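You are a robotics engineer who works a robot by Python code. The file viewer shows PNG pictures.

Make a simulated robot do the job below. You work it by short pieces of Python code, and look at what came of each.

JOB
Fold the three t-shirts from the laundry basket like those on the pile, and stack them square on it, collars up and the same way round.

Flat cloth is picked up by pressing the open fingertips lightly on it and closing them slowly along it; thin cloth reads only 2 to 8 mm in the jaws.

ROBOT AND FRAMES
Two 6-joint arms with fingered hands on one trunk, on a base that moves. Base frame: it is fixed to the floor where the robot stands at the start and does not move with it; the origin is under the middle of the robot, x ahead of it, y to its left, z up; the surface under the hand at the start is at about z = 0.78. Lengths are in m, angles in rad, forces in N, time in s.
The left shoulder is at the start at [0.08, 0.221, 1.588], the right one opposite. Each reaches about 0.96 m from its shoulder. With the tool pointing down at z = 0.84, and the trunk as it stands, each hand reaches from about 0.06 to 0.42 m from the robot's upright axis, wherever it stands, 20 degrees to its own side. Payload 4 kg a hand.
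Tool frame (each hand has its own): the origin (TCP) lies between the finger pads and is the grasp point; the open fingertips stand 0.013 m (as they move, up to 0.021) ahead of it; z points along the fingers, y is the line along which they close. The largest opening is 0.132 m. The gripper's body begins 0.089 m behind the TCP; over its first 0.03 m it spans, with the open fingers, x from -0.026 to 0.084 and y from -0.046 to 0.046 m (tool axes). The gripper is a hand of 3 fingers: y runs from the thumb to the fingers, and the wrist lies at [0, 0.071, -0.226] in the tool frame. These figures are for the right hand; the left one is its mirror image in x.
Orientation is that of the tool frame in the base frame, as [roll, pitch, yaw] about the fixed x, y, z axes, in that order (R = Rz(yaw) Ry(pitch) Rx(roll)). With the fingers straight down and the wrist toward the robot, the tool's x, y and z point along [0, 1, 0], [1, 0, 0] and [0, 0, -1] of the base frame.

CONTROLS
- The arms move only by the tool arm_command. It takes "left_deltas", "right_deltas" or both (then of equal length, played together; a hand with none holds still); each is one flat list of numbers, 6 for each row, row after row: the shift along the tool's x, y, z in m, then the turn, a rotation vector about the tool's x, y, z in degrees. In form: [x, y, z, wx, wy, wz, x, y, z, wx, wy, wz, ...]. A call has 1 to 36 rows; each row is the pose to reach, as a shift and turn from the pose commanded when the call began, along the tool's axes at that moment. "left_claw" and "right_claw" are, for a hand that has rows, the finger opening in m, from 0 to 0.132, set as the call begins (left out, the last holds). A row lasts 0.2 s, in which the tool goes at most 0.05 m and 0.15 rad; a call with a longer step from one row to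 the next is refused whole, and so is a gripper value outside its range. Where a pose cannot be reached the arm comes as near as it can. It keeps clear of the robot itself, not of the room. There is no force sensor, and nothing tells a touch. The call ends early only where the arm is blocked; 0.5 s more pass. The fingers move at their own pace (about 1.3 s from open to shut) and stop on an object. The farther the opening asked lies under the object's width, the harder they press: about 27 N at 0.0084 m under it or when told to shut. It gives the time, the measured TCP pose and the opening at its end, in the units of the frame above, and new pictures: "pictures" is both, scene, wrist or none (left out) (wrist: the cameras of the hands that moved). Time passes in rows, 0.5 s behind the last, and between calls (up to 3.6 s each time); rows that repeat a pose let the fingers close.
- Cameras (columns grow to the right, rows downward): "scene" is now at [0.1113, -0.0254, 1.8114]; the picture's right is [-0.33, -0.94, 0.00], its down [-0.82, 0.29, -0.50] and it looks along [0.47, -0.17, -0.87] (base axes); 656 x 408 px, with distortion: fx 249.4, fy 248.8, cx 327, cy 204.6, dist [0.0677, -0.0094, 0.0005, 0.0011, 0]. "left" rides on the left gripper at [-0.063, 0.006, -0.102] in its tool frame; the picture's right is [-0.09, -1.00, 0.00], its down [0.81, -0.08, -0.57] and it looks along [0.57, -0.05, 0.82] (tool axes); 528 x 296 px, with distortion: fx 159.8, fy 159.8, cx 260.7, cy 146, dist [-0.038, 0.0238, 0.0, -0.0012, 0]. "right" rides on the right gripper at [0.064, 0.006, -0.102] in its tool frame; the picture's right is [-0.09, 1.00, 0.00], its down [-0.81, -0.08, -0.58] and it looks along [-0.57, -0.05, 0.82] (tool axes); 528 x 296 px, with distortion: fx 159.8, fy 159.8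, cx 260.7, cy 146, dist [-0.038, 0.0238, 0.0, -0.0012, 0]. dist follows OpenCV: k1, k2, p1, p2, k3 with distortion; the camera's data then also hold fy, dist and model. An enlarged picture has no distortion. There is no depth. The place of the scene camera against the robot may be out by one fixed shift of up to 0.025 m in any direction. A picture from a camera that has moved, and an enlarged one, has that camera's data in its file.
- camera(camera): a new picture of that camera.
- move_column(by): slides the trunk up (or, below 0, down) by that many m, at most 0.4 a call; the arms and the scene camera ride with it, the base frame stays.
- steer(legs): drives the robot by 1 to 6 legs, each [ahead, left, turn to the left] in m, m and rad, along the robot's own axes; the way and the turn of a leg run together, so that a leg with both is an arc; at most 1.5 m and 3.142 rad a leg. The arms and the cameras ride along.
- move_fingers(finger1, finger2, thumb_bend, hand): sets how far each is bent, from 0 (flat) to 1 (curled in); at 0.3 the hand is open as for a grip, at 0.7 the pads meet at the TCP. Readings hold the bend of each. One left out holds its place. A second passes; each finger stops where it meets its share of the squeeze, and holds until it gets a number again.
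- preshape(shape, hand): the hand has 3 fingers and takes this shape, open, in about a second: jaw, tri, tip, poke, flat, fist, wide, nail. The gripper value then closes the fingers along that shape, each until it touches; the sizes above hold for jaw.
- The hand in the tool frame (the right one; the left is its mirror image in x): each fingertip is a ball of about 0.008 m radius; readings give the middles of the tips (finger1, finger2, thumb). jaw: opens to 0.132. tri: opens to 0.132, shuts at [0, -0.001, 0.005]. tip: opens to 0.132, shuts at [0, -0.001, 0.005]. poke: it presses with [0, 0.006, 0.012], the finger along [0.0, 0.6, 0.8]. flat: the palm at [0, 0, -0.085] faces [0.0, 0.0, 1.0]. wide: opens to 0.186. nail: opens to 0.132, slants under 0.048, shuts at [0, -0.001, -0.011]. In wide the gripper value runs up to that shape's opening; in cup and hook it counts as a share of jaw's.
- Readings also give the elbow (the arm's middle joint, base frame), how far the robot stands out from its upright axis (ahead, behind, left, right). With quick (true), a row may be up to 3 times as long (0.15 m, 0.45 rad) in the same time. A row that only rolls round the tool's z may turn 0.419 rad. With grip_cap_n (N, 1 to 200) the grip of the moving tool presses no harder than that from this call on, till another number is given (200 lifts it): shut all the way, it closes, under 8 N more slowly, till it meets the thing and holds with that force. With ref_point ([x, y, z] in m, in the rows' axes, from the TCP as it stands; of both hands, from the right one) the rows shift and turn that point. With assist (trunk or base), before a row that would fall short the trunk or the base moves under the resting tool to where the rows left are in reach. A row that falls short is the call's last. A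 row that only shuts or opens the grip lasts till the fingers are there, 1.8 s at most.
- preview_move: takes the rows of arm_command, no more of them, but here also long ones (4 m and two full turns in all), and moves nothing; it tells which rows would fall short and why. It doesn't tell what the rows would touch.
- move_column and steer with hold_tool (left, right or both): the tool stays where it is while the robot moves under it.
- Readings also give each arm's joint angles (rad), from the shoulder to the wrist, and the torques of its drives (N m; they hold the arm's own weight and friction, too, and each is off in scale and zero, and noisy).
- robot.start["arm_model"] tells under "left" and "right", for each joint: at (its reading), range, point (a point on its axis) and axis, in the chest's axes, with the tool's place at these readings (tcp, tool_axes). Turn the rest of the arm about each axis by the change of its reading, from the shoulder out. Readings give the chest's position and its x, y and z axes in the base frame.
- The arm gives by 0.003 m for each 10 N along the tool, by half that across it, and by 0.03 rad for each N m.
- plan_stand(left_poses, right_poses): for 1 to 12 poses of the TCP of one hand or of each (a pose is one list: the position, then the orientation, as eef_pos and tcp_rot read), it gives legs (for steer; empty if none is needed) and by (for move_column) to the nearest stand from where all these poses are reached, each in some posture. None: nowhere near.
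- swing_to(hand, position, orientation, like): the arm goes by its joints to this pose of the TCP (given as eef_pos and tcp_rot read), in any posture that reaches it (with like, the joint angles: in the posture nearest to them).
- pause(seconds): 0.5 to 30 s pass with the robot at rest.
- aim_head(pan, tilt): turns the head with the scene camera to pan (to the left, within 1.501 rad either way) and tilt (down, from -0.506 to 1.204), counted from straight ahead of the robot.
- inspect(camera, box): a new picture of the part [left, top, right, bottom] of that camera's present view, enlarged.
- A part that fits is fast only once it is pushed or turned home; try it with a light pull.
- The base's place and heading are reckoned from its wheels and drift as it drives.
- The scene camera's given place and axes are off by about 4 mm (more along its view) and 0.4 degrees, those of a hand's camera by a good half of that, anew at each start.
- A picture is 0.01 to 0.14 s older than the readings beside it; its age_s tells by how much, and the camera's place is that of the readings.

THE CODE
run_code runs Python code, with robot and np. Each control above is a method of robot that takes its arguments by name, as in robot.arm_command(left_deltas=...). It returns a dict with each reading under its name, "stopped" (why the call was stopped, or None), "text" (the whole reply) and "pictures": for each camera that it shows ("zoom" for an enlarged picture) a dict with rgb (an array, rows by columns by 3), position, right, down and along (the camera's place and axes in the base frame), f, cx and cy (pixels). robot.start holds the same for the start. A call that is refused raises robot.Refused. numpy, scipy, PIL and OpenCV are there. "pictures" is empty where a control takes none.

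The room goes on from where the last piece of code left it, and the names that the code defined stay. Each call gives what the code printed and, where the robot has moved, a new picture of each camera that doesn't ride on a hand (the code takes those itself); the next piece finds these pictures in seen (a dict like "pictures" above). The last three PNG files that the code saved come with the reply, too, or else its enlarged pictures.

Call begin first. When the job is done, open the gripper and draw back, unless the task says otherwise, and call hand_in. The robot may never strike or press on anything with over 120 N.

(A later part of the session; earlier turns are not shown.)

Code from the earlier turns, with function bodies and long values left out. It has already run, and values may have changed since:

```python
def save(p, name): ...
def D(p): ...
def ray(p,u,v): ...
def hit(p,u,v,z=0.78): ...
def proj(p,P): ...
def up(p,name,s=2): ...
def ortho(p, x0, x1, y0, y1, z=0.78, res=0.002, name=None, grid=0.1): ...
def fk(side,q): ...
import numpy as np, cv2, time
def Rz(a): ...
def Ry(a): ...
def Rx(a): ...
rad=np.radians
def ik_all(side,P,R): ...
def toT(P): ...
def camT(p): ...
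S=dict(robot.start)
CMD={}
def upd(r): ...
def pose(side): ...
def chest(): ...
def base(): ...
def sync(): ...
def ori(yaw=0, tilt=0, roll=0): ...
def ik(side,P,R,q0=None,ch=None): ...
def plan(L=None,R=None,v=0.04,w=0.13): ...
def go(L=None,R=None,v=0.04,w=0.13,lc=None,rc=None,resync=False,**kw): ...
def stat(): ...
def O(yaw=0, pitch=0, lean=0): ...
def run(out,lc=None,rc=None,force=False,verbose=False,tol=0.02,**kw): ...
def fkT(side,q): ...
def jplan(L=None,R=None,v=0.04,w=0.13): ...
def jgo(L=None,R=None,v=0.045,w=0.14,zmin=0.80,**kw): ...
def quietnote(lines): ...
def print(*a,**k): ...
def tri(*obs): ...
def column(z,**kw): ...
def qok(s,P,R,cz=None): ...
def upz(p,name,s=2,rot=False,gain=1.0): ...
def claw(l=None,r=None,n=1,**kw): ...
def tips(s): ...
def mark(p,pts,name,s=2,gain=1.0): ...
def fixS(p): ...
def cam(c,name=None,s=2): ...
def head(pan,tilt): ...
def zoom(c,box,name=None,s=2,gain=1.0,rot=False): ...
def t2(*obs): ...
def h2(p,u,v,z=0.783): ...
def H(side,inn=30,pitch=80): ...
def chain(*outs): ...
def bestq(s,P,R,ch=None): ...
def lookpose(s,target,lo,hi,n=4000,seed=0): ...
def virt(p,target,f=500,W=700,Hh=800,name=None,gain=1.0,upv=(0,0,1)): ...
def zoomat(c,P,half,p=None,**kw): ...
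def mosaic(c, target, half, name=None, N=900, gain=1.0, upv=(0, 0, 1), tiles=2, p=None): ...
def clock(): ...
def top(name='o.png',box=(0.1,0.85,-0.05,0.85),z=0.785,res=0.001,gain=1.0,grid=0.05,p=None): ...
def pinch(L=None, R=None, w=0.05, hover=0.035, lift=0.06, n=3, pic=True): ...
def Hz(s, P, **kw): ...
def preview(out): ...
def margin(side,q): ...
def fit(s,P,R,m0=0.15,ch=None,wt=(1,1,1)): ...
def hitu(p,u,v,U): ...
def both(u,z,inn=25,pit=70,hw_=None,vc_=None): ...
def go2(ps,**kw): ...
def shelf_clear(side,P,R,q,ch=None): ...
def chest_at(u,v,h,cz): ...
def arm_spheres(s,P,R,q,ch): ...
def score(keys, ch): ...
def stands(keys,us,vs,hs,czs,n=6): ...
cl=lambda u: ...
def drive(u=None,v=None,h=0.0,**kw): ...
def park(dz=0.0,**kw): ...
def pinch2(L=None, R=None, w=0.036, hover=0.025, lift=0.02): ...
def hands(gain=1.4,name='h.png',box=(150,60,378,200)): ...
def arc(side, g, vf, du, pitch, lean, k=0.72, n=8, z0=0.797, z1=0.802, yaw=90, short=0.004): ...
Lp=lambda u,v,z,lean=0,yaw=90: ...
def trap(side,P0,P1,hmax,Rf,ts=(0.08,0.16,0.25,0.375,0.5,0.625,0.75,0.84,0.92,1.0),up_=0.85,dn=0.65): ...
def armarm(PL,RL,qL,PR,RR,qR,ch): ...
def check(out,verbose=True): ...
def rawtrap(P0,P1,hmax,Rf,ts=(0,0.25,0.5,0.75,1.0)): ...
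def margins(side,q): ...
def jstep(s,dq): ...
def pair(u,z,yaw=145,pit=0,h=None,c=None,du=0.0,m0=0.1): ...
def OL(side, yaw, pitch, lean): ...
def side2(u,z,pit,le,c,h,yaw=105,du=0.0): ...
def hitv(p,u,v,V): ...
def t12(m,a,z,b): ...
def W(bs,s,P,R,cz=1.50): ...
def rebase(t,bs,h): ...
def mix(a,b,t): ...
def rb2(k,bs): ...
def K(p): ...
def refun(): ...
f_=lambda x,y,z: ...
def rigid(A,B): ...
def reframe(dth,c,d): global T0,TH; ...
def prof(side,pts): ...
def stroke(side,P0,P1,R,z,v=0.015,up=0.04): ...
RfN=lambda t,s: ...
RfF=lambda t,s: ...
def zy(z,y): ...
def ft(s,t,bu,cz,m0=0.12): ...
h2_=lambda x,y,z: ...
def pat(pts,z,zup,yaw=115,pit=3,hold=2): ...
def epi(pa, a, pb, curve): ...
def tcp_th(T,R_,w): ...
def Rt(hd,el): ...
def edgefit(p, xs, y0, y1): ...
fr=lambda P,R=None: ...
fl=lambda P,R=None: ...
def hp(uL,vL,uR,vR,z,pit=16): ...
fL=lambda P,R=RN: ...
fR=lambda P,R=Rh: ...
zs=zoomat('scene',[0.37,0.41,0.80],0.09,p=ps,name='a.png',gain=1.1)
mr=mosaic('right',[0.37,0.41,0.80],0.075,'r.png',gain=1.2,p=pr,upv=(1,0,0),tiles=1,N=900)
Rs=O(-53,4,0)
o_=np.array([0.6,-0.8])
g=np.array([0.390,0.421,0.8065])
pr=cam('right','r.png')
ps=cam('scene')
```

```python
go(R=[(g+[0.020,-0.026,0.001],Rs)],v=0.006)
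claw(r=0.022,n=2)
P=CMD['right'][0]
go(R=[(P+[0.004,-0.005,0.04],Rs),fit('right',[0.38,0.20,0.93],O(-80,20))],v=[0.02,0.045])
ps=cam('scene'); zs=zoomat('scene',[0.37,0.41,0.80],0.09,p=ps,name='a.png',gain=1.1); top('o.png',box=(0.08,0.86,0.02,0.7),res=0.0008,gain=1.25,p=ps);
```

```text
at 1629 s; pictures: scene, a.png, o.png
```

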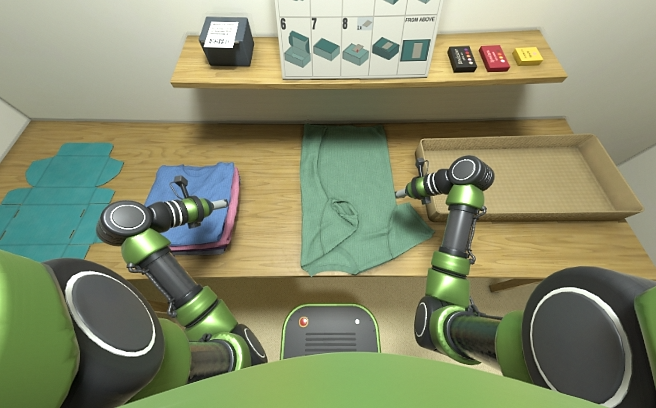

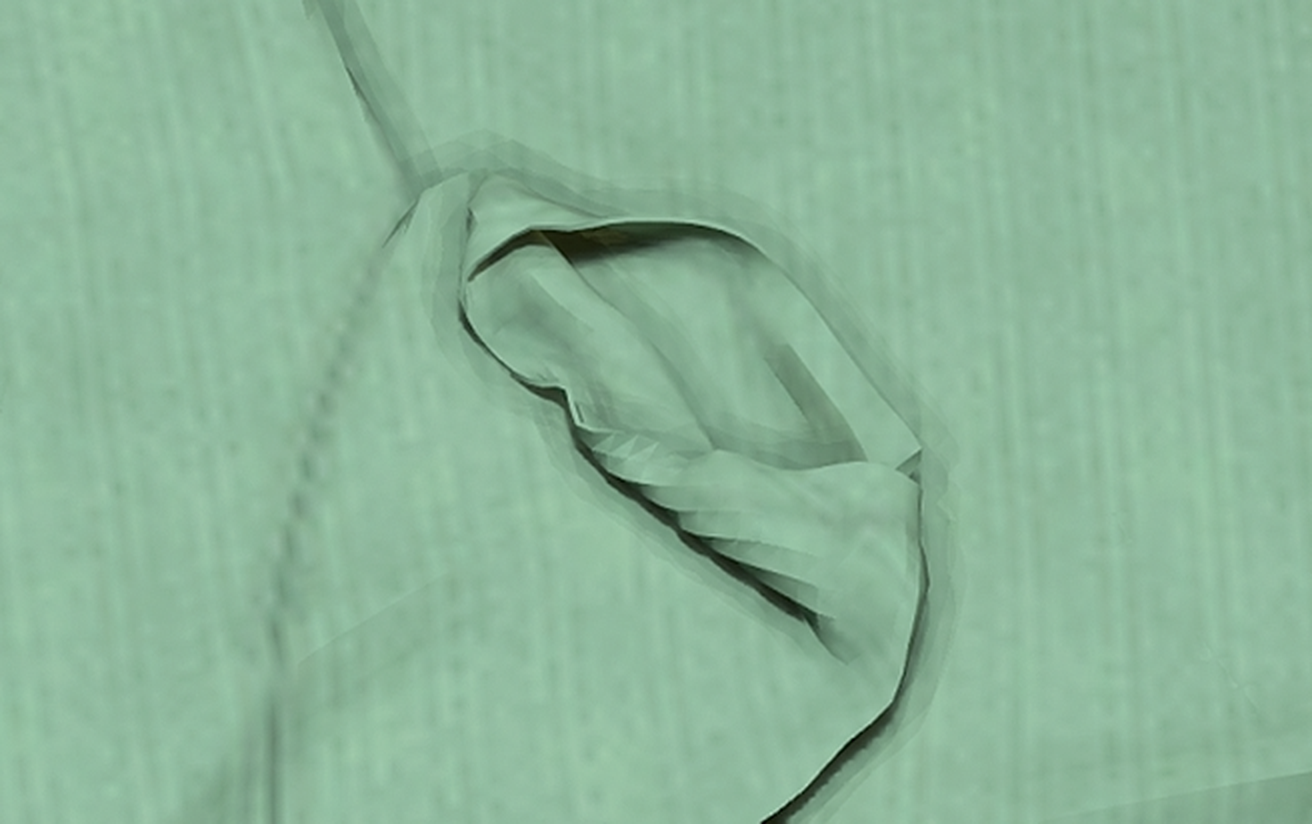

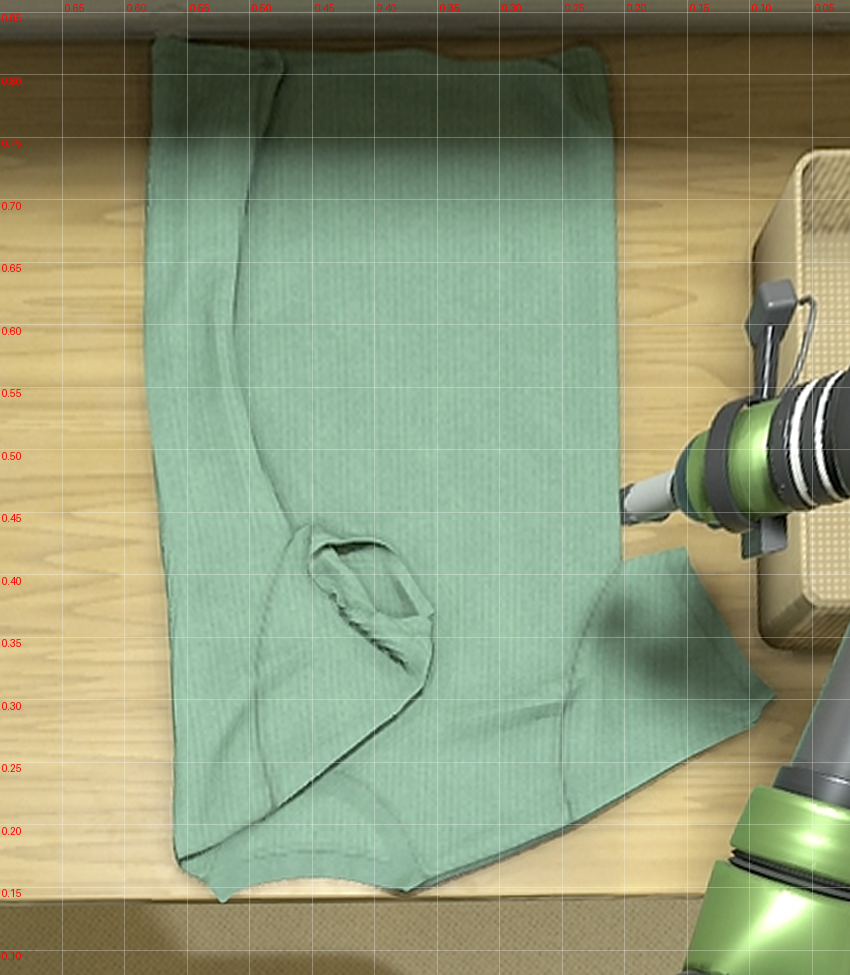

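```python
go(L=fit('left',[0.30,0.72,0.96],O(110,25)),R=fit('right',[0.30,0.14,0.97],O(-100,20)),v=0.045)
drive(0.05,0.28,rad(-15)); stat()
p=head(0.35,1.15); top('o.png',box=(0.08,0.86,0.0,0.65),res=0.0008,gain=1.2); clock()
```

```text
left [0.5343 0.4182 0.959 ] err [0. 0. 0.] ang 0.0 w 0.0286 q [ 0.44 -0.3   0.    2.26  0.88 -1.61  1.52]
right [ 0.3831 -0.1419  0.9687] err [0. 0. 0.] ang 0.0 w 0.0231 q [ 0.58 -0.18  0.    2.22  0.88 -1.87  1.41]
base [ 0.054  0.271 -0.257] chest z 1.4277 t 1632.8
wall 19661 sim 1634.1 11:16
at 1634 s; pictures: scene, o.png
```

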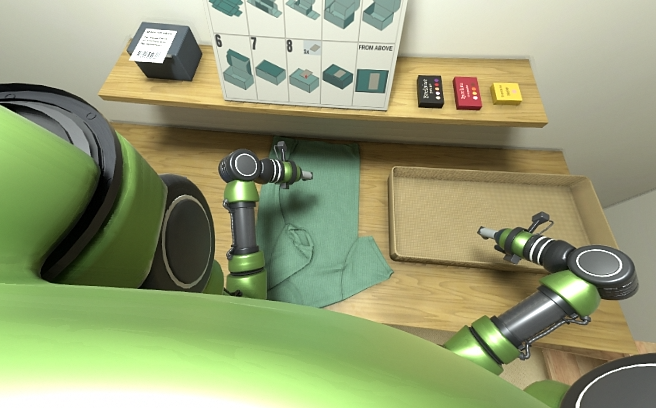

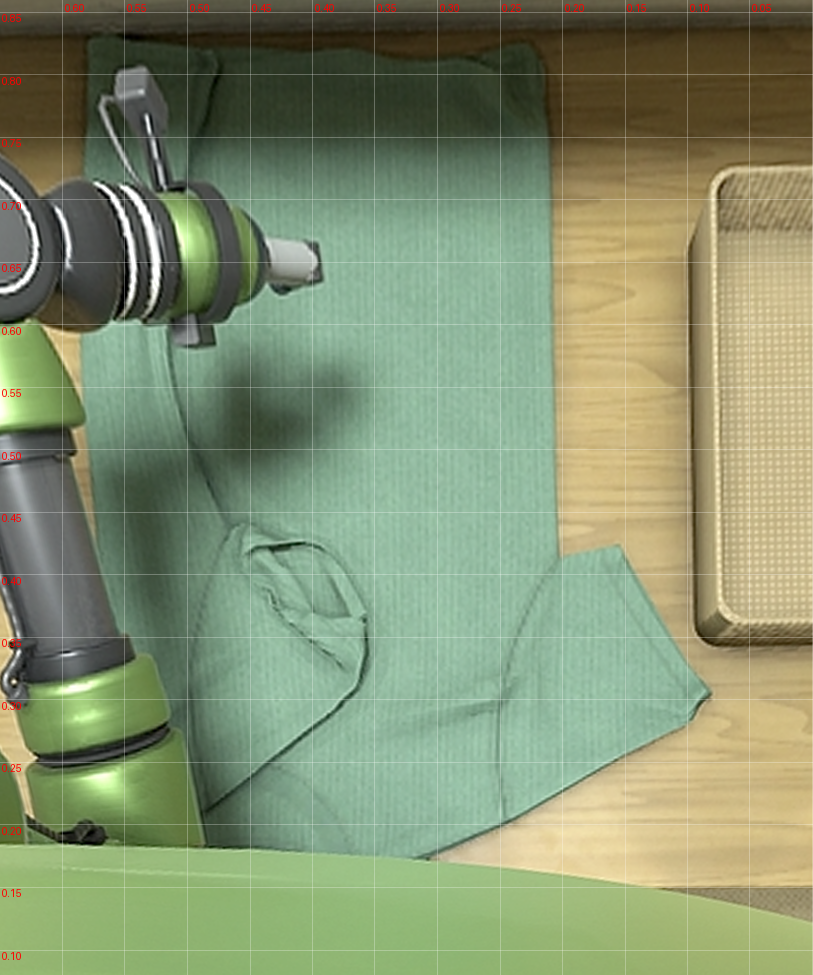

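```python
gN=np.array([0.302,0.113,0.7942]); gF=np.array([0.763,0.234,0.7938]); RN=O(-103,6,0); oN=(-0.22,-0.975)
o=plan(R=[fit('right',[0.42,-0.06,0.95],O(-95,15)),fit('right',[0.40,0.09,0.93],O(-100,10)),fit('right',[0.30,0.095,0.89],RN,m0=0.1),(gN+[-0.004,-0.018,0.045],RN)],
       L=[([0.60,0.33,0.90],O(90,33)),([0.70,0.24,0.84],O(90,25)),(gF+[0,-0.021,0.020],O(90,13)),None],v=0.045)
if check(o):
    run(o,lc=0.042,rc=0.04)
    pl=cam('left'); pr=cam('right')
    mark(pr,[[*gN[:2],0.785],[0.303,0.082,0.785]],'r.png',gain=1.3); mark(pl,[[*gF[:2],0.785],[0.763,0.209,0.785]],'l.png',gain=2);
```

```text
left: n=12 margin 0.18 (j2, row 0) shelf 0.013 (row 7) jump 0.25 
  right: n=12 margin 0.15 (j5, row 0) shelf 0.066 (row 11) jump 0.12 
  arm-arm 0.189 row 7
at 1637 s; pictures: scene, r.png, l.png
```

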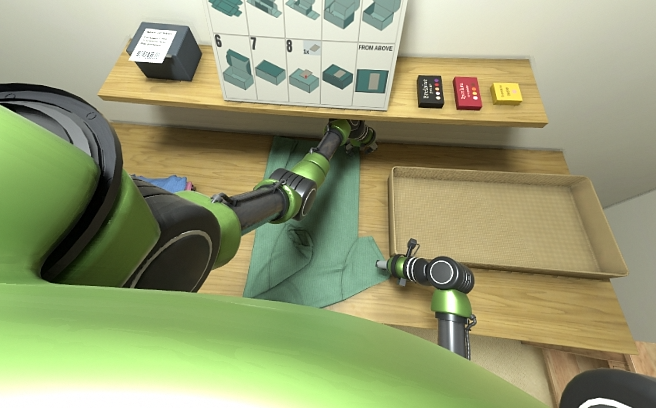

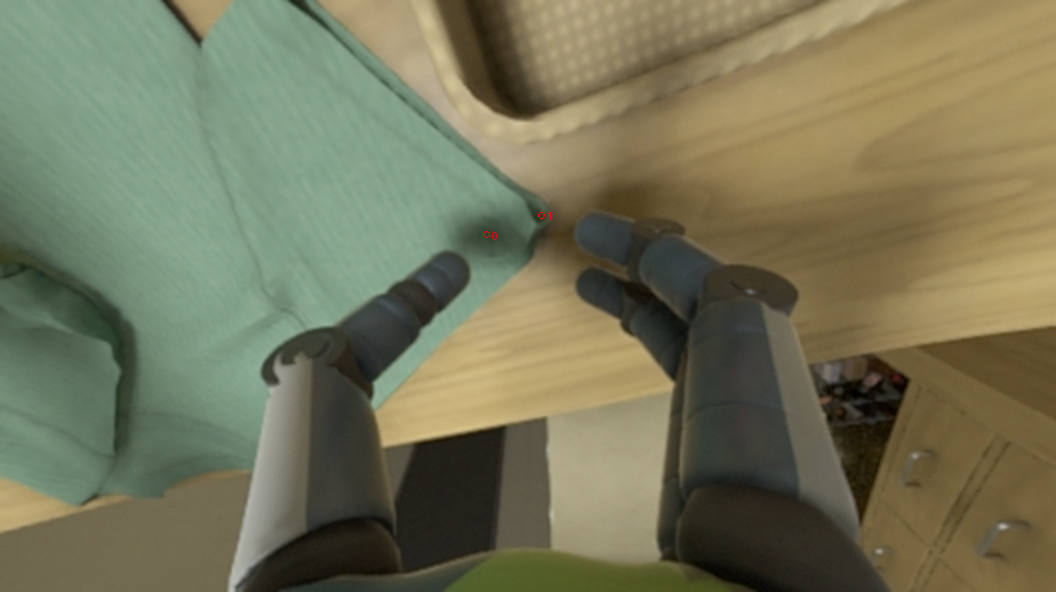

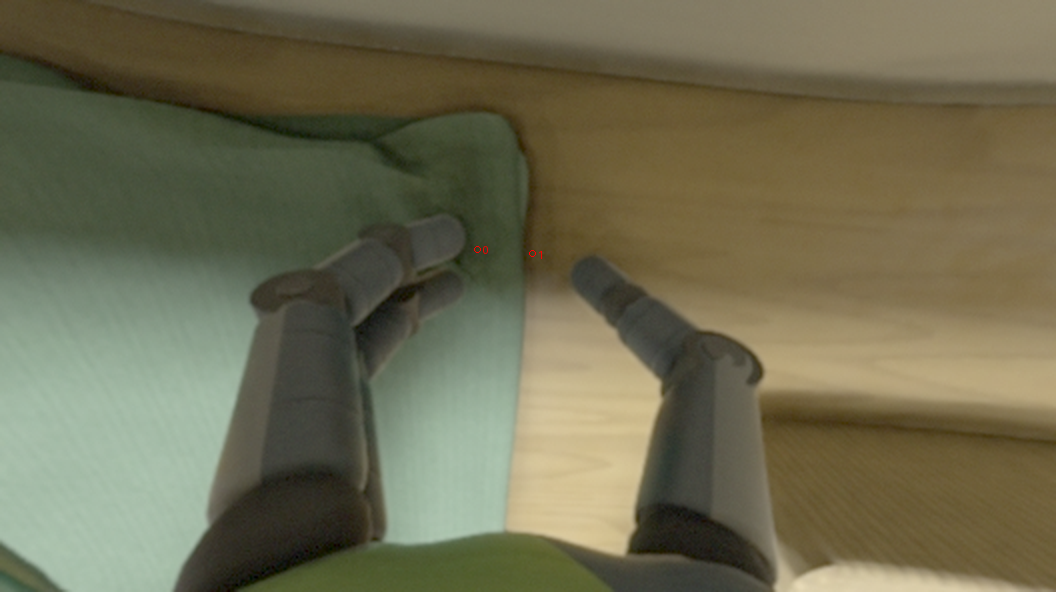

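```python
gN=np.array([0.303,0.110,0.7942]); gF=np.array([0.763,0.239,0.7938])
pinch2(R=(gN,RN,oN),L=(gF,O(90,9,3),(0,-1)),w=0.041,hover=0.013,lift=0.0)
go(L=(gF+[0,0.004,0.018],O(90,16,0)),R=(gN+[0,0.004,0.02],RN),v=0.008); print(S['left_bend'],S['right_bend'])
hands(1.8)
```

```text
left down [-0.0011  0.0001  0.0024] 0.042
right down [-0.0008 -0.0009  0.0026] 0.0415
left shut 0.0 [0.69, 0.69, 0.7]
right shut 0.0044 [0.71, 0.57, 0.7]
[0.7, 0.7, 0.7] [0.72, 0.66, 0.7]
at 1643 s; pictures: scene, h.png
```

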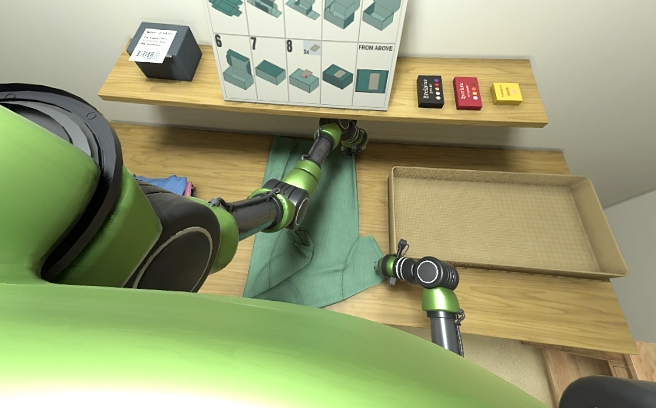

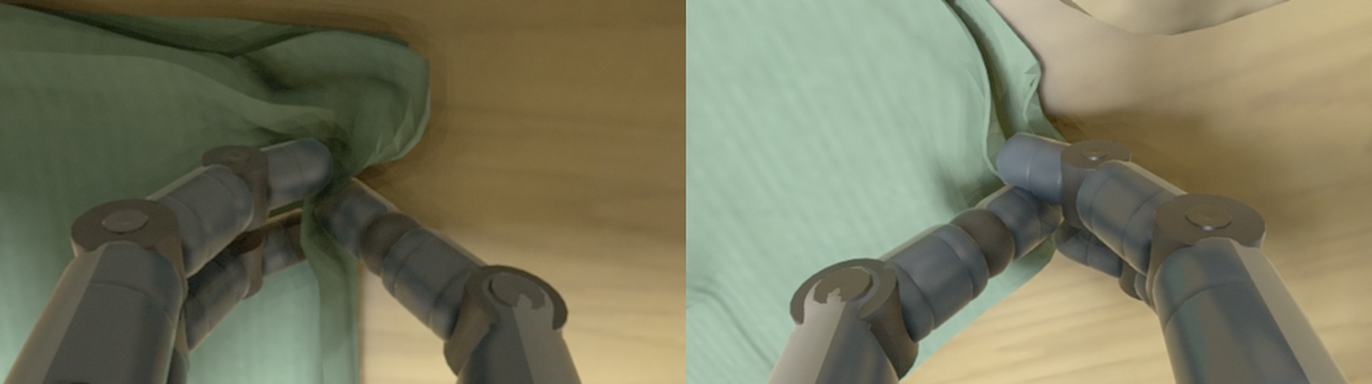

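```python
N=trap('right',[0.303,0.114,0.814],[0.303,0.445,0.822],0.08,lambda t,s:O(-103+10*t,6-6*t,13*t))
F=trap('left',[0.763,0.243,0.812],[0.762,0.410,0.806],0.038,lambda t,s:O(90,17+9*s,-10*s-5*t))
go(L=F,R=N,v=0.03,verbose=True); print(S['left_bend'],S['right_bend'])
top('o.png',box=(0.08,0.86,0.1,0.65),res=0.0008,gain=1.2); z=zoom('left',(130,20,430,260),'l.png',gain=2.3); cam('right','r.png');
```

```text
left: n=20 margin 0.71 (j5, row 19) shelf 0.022 (row 5) jump 0.06 
  right: n=20 margin 0.30 (j2, row 0) shelf 0.106 (row 2) jump 0.07 
  arm-arm 0.030 row 17 
[0.7, 0.7, 0.7] [0.72, 0.66, 0.7]
at 1654 s; pictures: scene, o.png, l.png, r.png
```

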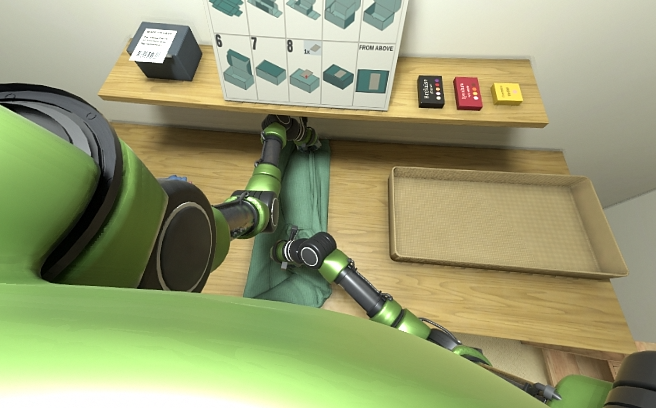

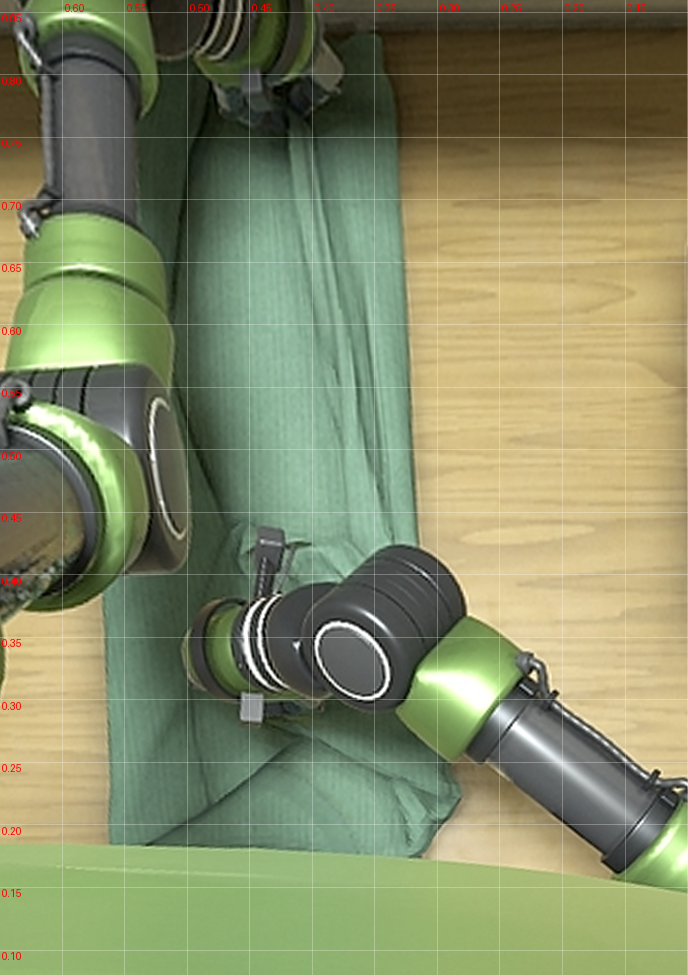

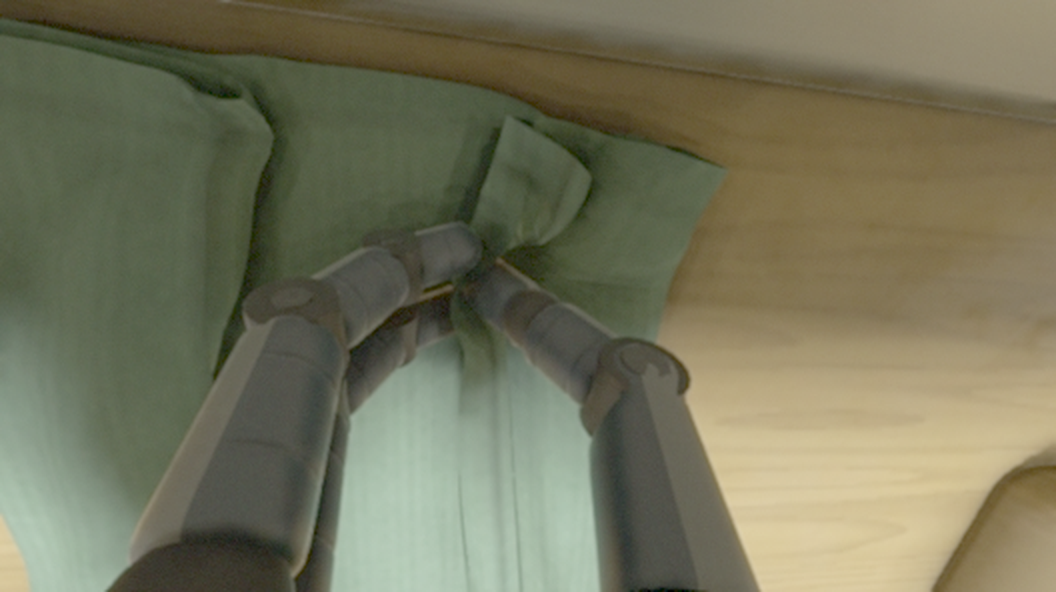

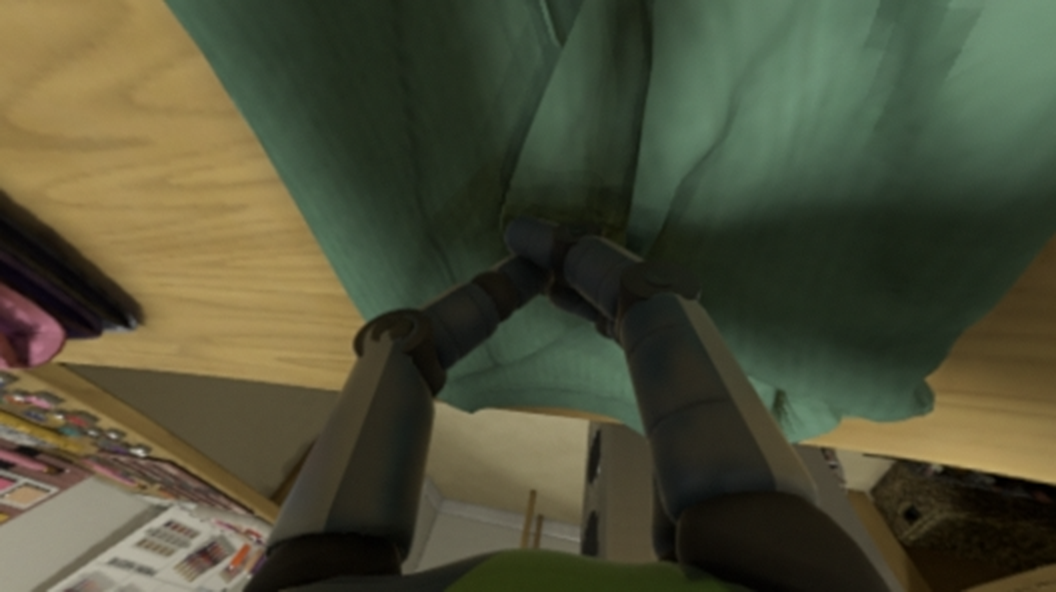

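```python
PN,RN_=CMD['right']
go(R=[(PN+[0.003,0.02,0.008],RN_),(PN+[0.004,0.042,0.0],RN_)],v=0.01,verbose=True); print(S['left_bend'],S['right_bend'])
top('o.png',box=(0.08,0.86,0.1,0.65),res=0.0008,gain=1.2); cam('right','r.png');
```

```text
right: n=6 margin 0.40 (j2, row 5) shelf 0.123 (row 5) jump 0.03 
  arm-arm 0.003 row 5 
[0.7, 0.7, 0.7] [0.72, 0.66, 0.7]
at 1661 s; pictures: scene, o.png, r.png
```

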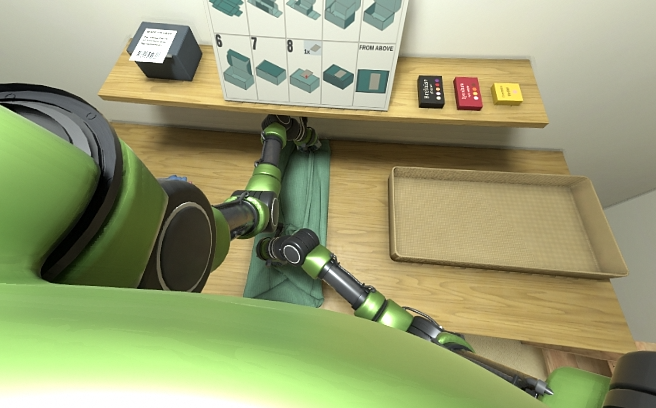

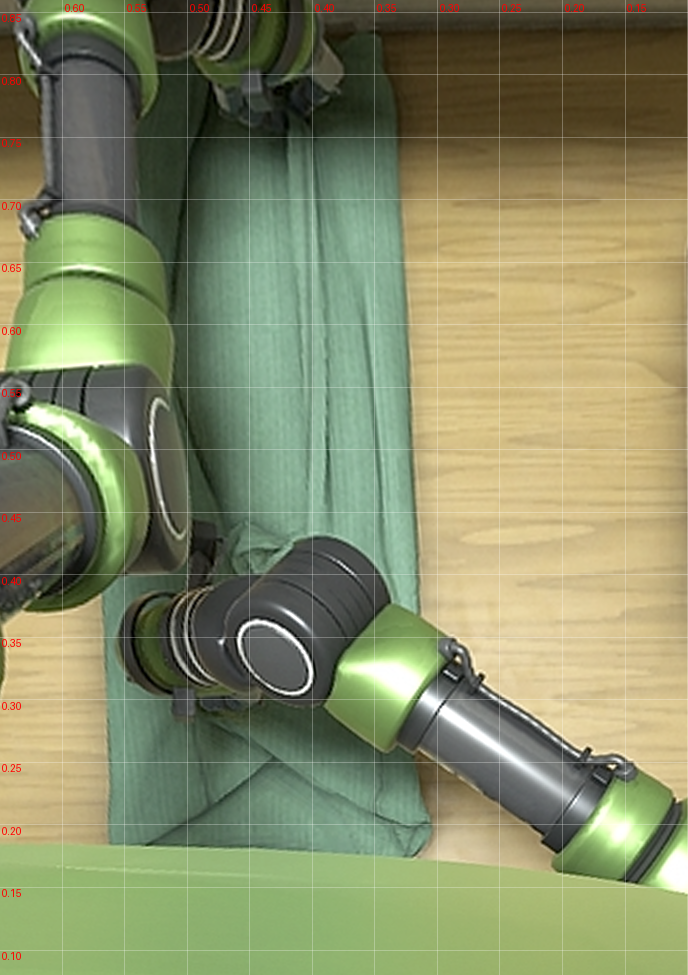

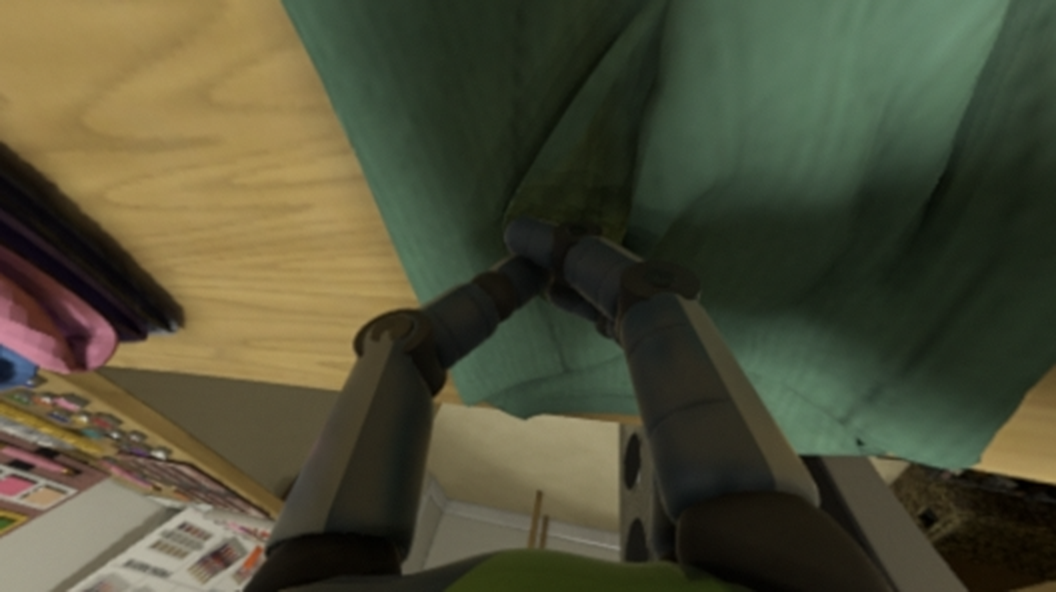

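```python
claw(l=0.028,n=2)
PF,RF_=CMD['left']
go(L=[(PF+[0,0.012,0.008],RF_),(PF+[-0.01,0.03,0.034],O(90,27,-5)),([0.68,0.52,0.88],O(90,35,0)),fit('left',[0.58,0.62,0.95],O(90,40,0))],v=[0.012,0.02,0.045,0.045],verbose=True)
PN,RN_=CMD['right']
go(R=[(PN+[0.0,0.02,-0.004],RN_)],v=0.008,verbose=True); print(S['right_bend'])
top('o.png',box=(0.08,0.86,0.2,0.65),res=0.0008,gain=1.25); cam('right','r.png');
```

```text
left: n=11 margin 0.20 (j5, row 10) shelf 0.011 (row 4) jump 0.15 
  arm-arm -0.027 row 4 BAD
Traceback (most recent call last):
  File "code381", line 3, in <module>
    go(L=[(PF+[0,0.012,0.008],RF_),(PF+[-0.01,0.03,0.034],O(90,27,-5)),([0.68,0.52,0.88],O(90,35,0)),fit('left',[0.58,0.62,0.95],O(90,40,0))],v=[0.012,0.02,0.045,0.045],verbose=True)
    ~~^^^^^^^^^^^^^^^^^^^^^^^^^^^^^^^^^^^^^^^^^^^^^^^^^^^^^^^^^^^^^^^^^^^^^^^^^^^^^^^^^^^^^^^^^^^^^^^^^^^^^^^^^^^^^^^^^^^^^^^^^^^^^^^^^^^^^^^^^^^^^^^^^^^^^^^^^^^^^^^^^^^^^^^^^^^^^^^^
  File "code6", line 94, in go
    return run(plan(L,R,v,w),lc,rc,**kw)
  File "code9", line 3, in run
    if not check(out,verbose) and not force: raise RuntimeError('path check failed')
                                             ^^^^^^^^^^^^^^^^^^^^^^^^^^^^^^^^^^^^^^^
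RuntimeError: path check failed
at 1666 s; pictures: scene
```

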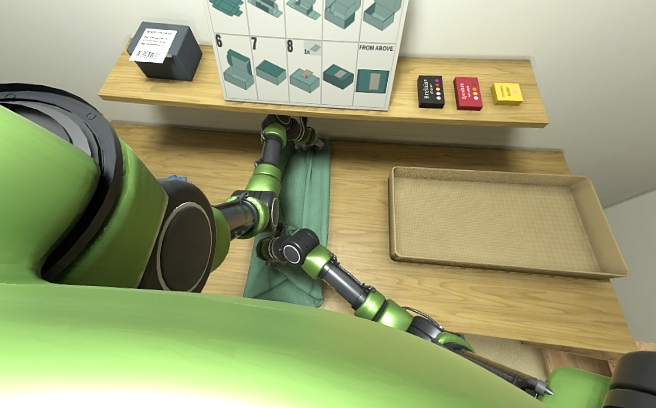

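```python
o=plan(L=[(PF+[0,0.012,0.010],RF_),(PF+[0.004,0.04,0.026],O(90,19,-5)),([0.765,0.58,0.832],O(90,20,0)),([0.72,0.68,0.86],O(90,32,0))],v=[0.012,0.02,0.04,0.045])
if check(o):
    run(o)
    PN,RN_=CMD['right']
    go(R=[(PN+[0.0,0.02,-0.004],RN_)],v=0.008,verbose=True); print(S['right_bend'])
    top('o.png',box=(0.08,0.86,0.2,0.65),res=0.0008,gain=1.25); cam('right','r.png');
```

```text
left: n=11 margin 0.41 (j5, row 10) shelf 0.005 (row 9) jump 0.09 
  arm-arm 0.005 row 0 
  right: n=3 margin 0.39 (j2, row 2) shelf 0.119 (row 2) jump 0.02 
  arm-arm 0.027 row 2 
[0.72, 0.66, 0.7]
at 1676 s; pictures: scene, o.png, r.png
```

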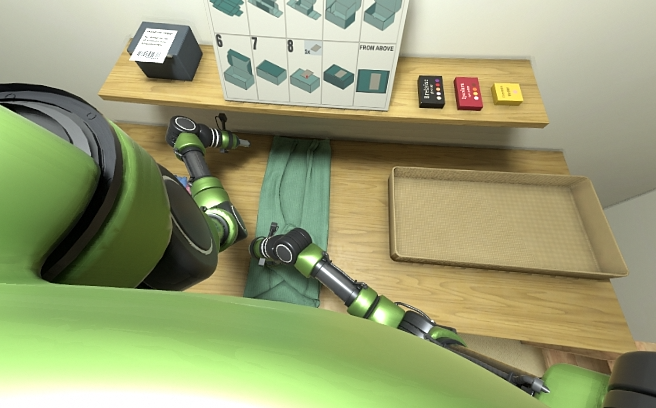

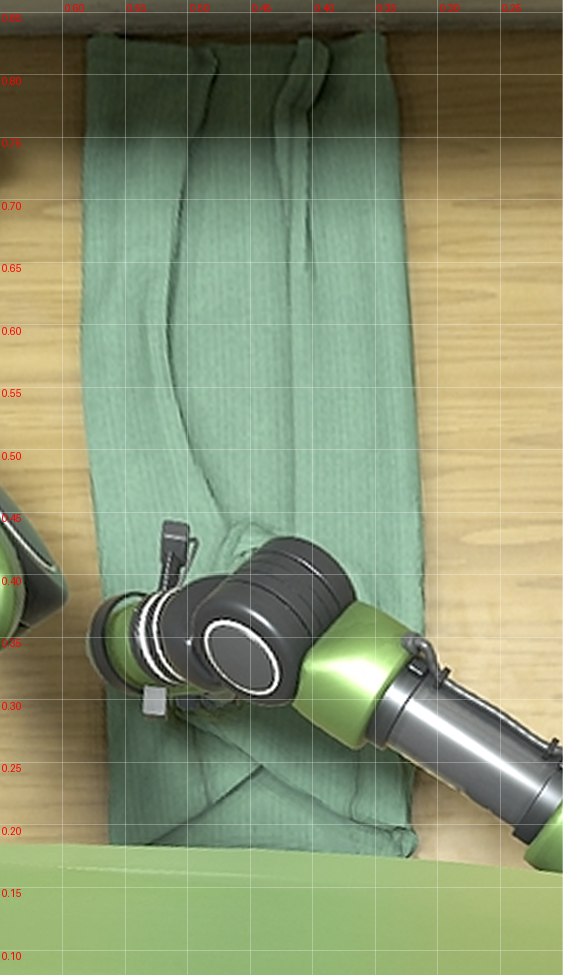

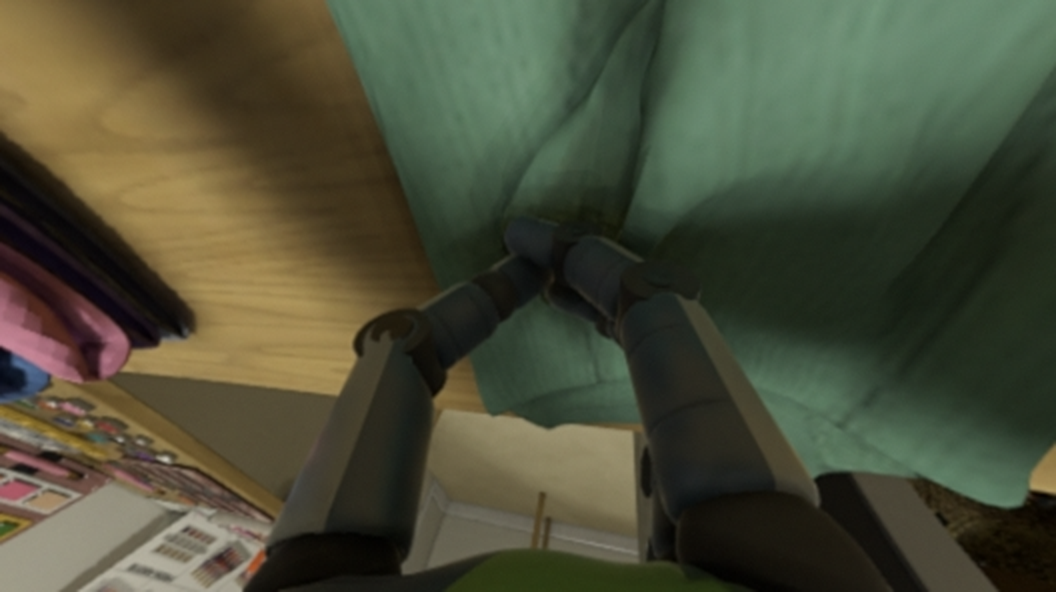

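```python
import linecache
stat()
print(clock())
```

```text
left [0.7184 0.6793 0.8598] err [-0.0016 -0.0007 -0.0002] ang 0.005 w 0.0291 q [ 0.86  0.32  0.    1.27  0.87 -1.62  0.79]
right [0.3061 0.5084 0.8187] err [-0.0009  0.0014  0.0007] ang 0.002 w 0.0001 q [-1.25  0.09  0.    1.49  0.59 -0.82  2.38]
base [ 0.054  0.271 -0.257] chest z 1.4274 t 1674.1
wall 21442 sim 1674.1 11:46
None
at 1676 s; pictures: none, as the robot has not moved
```

```python
claw(r=0.028,n=2)
P,R=CMD['right']
go(R=[(P+[0,0.008,0.03],R)],v=0.012)
stat()
cam('right','a.png')
```

```text
left [0.7184 0.6792 0.8598] err [-0.0016 -0.0008 -0.0002] ang 0.005 w 0.0291 q [ 0.86  0.32  0.    1.27  0.87 -1.62  0.79]
right [0.3059 0.5155 0.8499] err [-0.0011  0.0005  0.0019] ang 0.002 w 0.0279 q [-1.26  0.1   0.    1.57  0.54 -0.89  2.46]
base [ 0.054  0.271 -0.257] chest z 1.4274 t 1682.1
at 1682 s; pictures: scene, a.png
```

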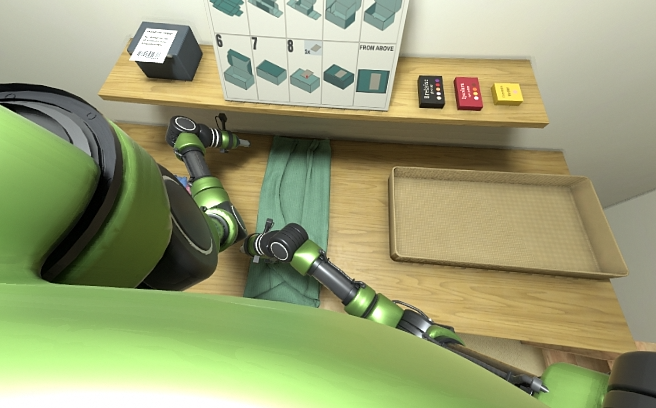

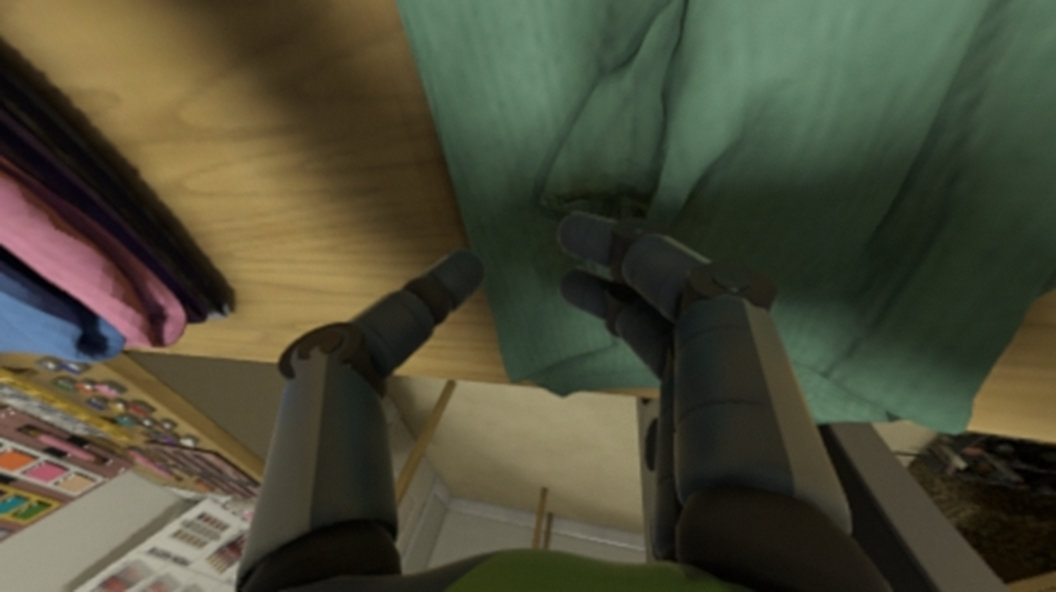

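```python
P,R=CMD['right']
go(R=[fit('right',P+[0.03,-0.10,0.06],O(-95,3,10)),fit('right',[0.40,0.14,0.94],O(-100,10)),fit('right',[0.42,0.0,0.96],O(-100,10))],v=0.045)
stat()
go(L=[fit('left',[0.66,0.68,0.88],O(90,35)),fit('left',[0.55,0.62,0.96],O(90,35))],v=0.04)
stat()
```

```text
left [0.7183 0.679  0.8599] err [-0.0017 -0.001  -0.0001] ang 0.005 w 0.0291 q [ 0.86  0.32  0.    1.27  0.87 -1.62  0.79]
right [ 0.4197 -0.0002  0.9617] err [-0.0003 -0.0002  0.0017] ang 0.007 w 0.0278 q [ 0.1  -0.15  0.    2.22  0.8  -1.86  1.66]
base [ 0.054  0.271 -0.257] chest z 1.4274 t 1685.5
left [0.5497 0.6194 0.9615] err [-0.0003 -0.0006  0.0015] ang 0.001 w 0.0291 q [ 1.02 -0.16  0.    2.12  0.95 -1.87  0.95]
right [0.4203 0.0001 0.9616] err [0.0003 0.0001 0.0016] ang 0.004 w 0.0278 q [ 0.1  -0.15  0.    2.21  0.79 -1.86  1.66]
base [ 0.054  0.271 -0.257] chest z 1.4285 t 1687.4
at 1687 s; pictures: scene
```

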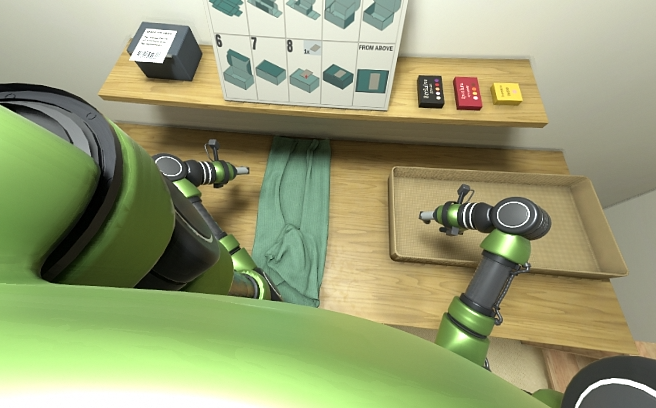

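```python
drive(-0.16,0.44,0)
head(0,1.1)
park()
p=cam('scene')
top('o.png',box=(0.1,0.87,0.2,0.75),p=p,gain=1.2)
stat()
```

```text
left [0.2422 0.9421 1.0088] err [0.001  0.0008 0.0006] ang 0.004 w 0.0289 q [ 1.18 -0.12  0.    2.06  1.14 -1.87  0.58]
right [ 0.2369 -0.0618  1.0059] err [-0.0031 -0.0031 -0.0023] ang 0.007 w 0.0278 q [ 1.18 -0.13  0.    2.06  1.14 -1.88  0.58]
base [-0.163  0.444 -0.002] chest z 1.4277 t 1695.0
at 1695 s; pictures: scene, o.png
```

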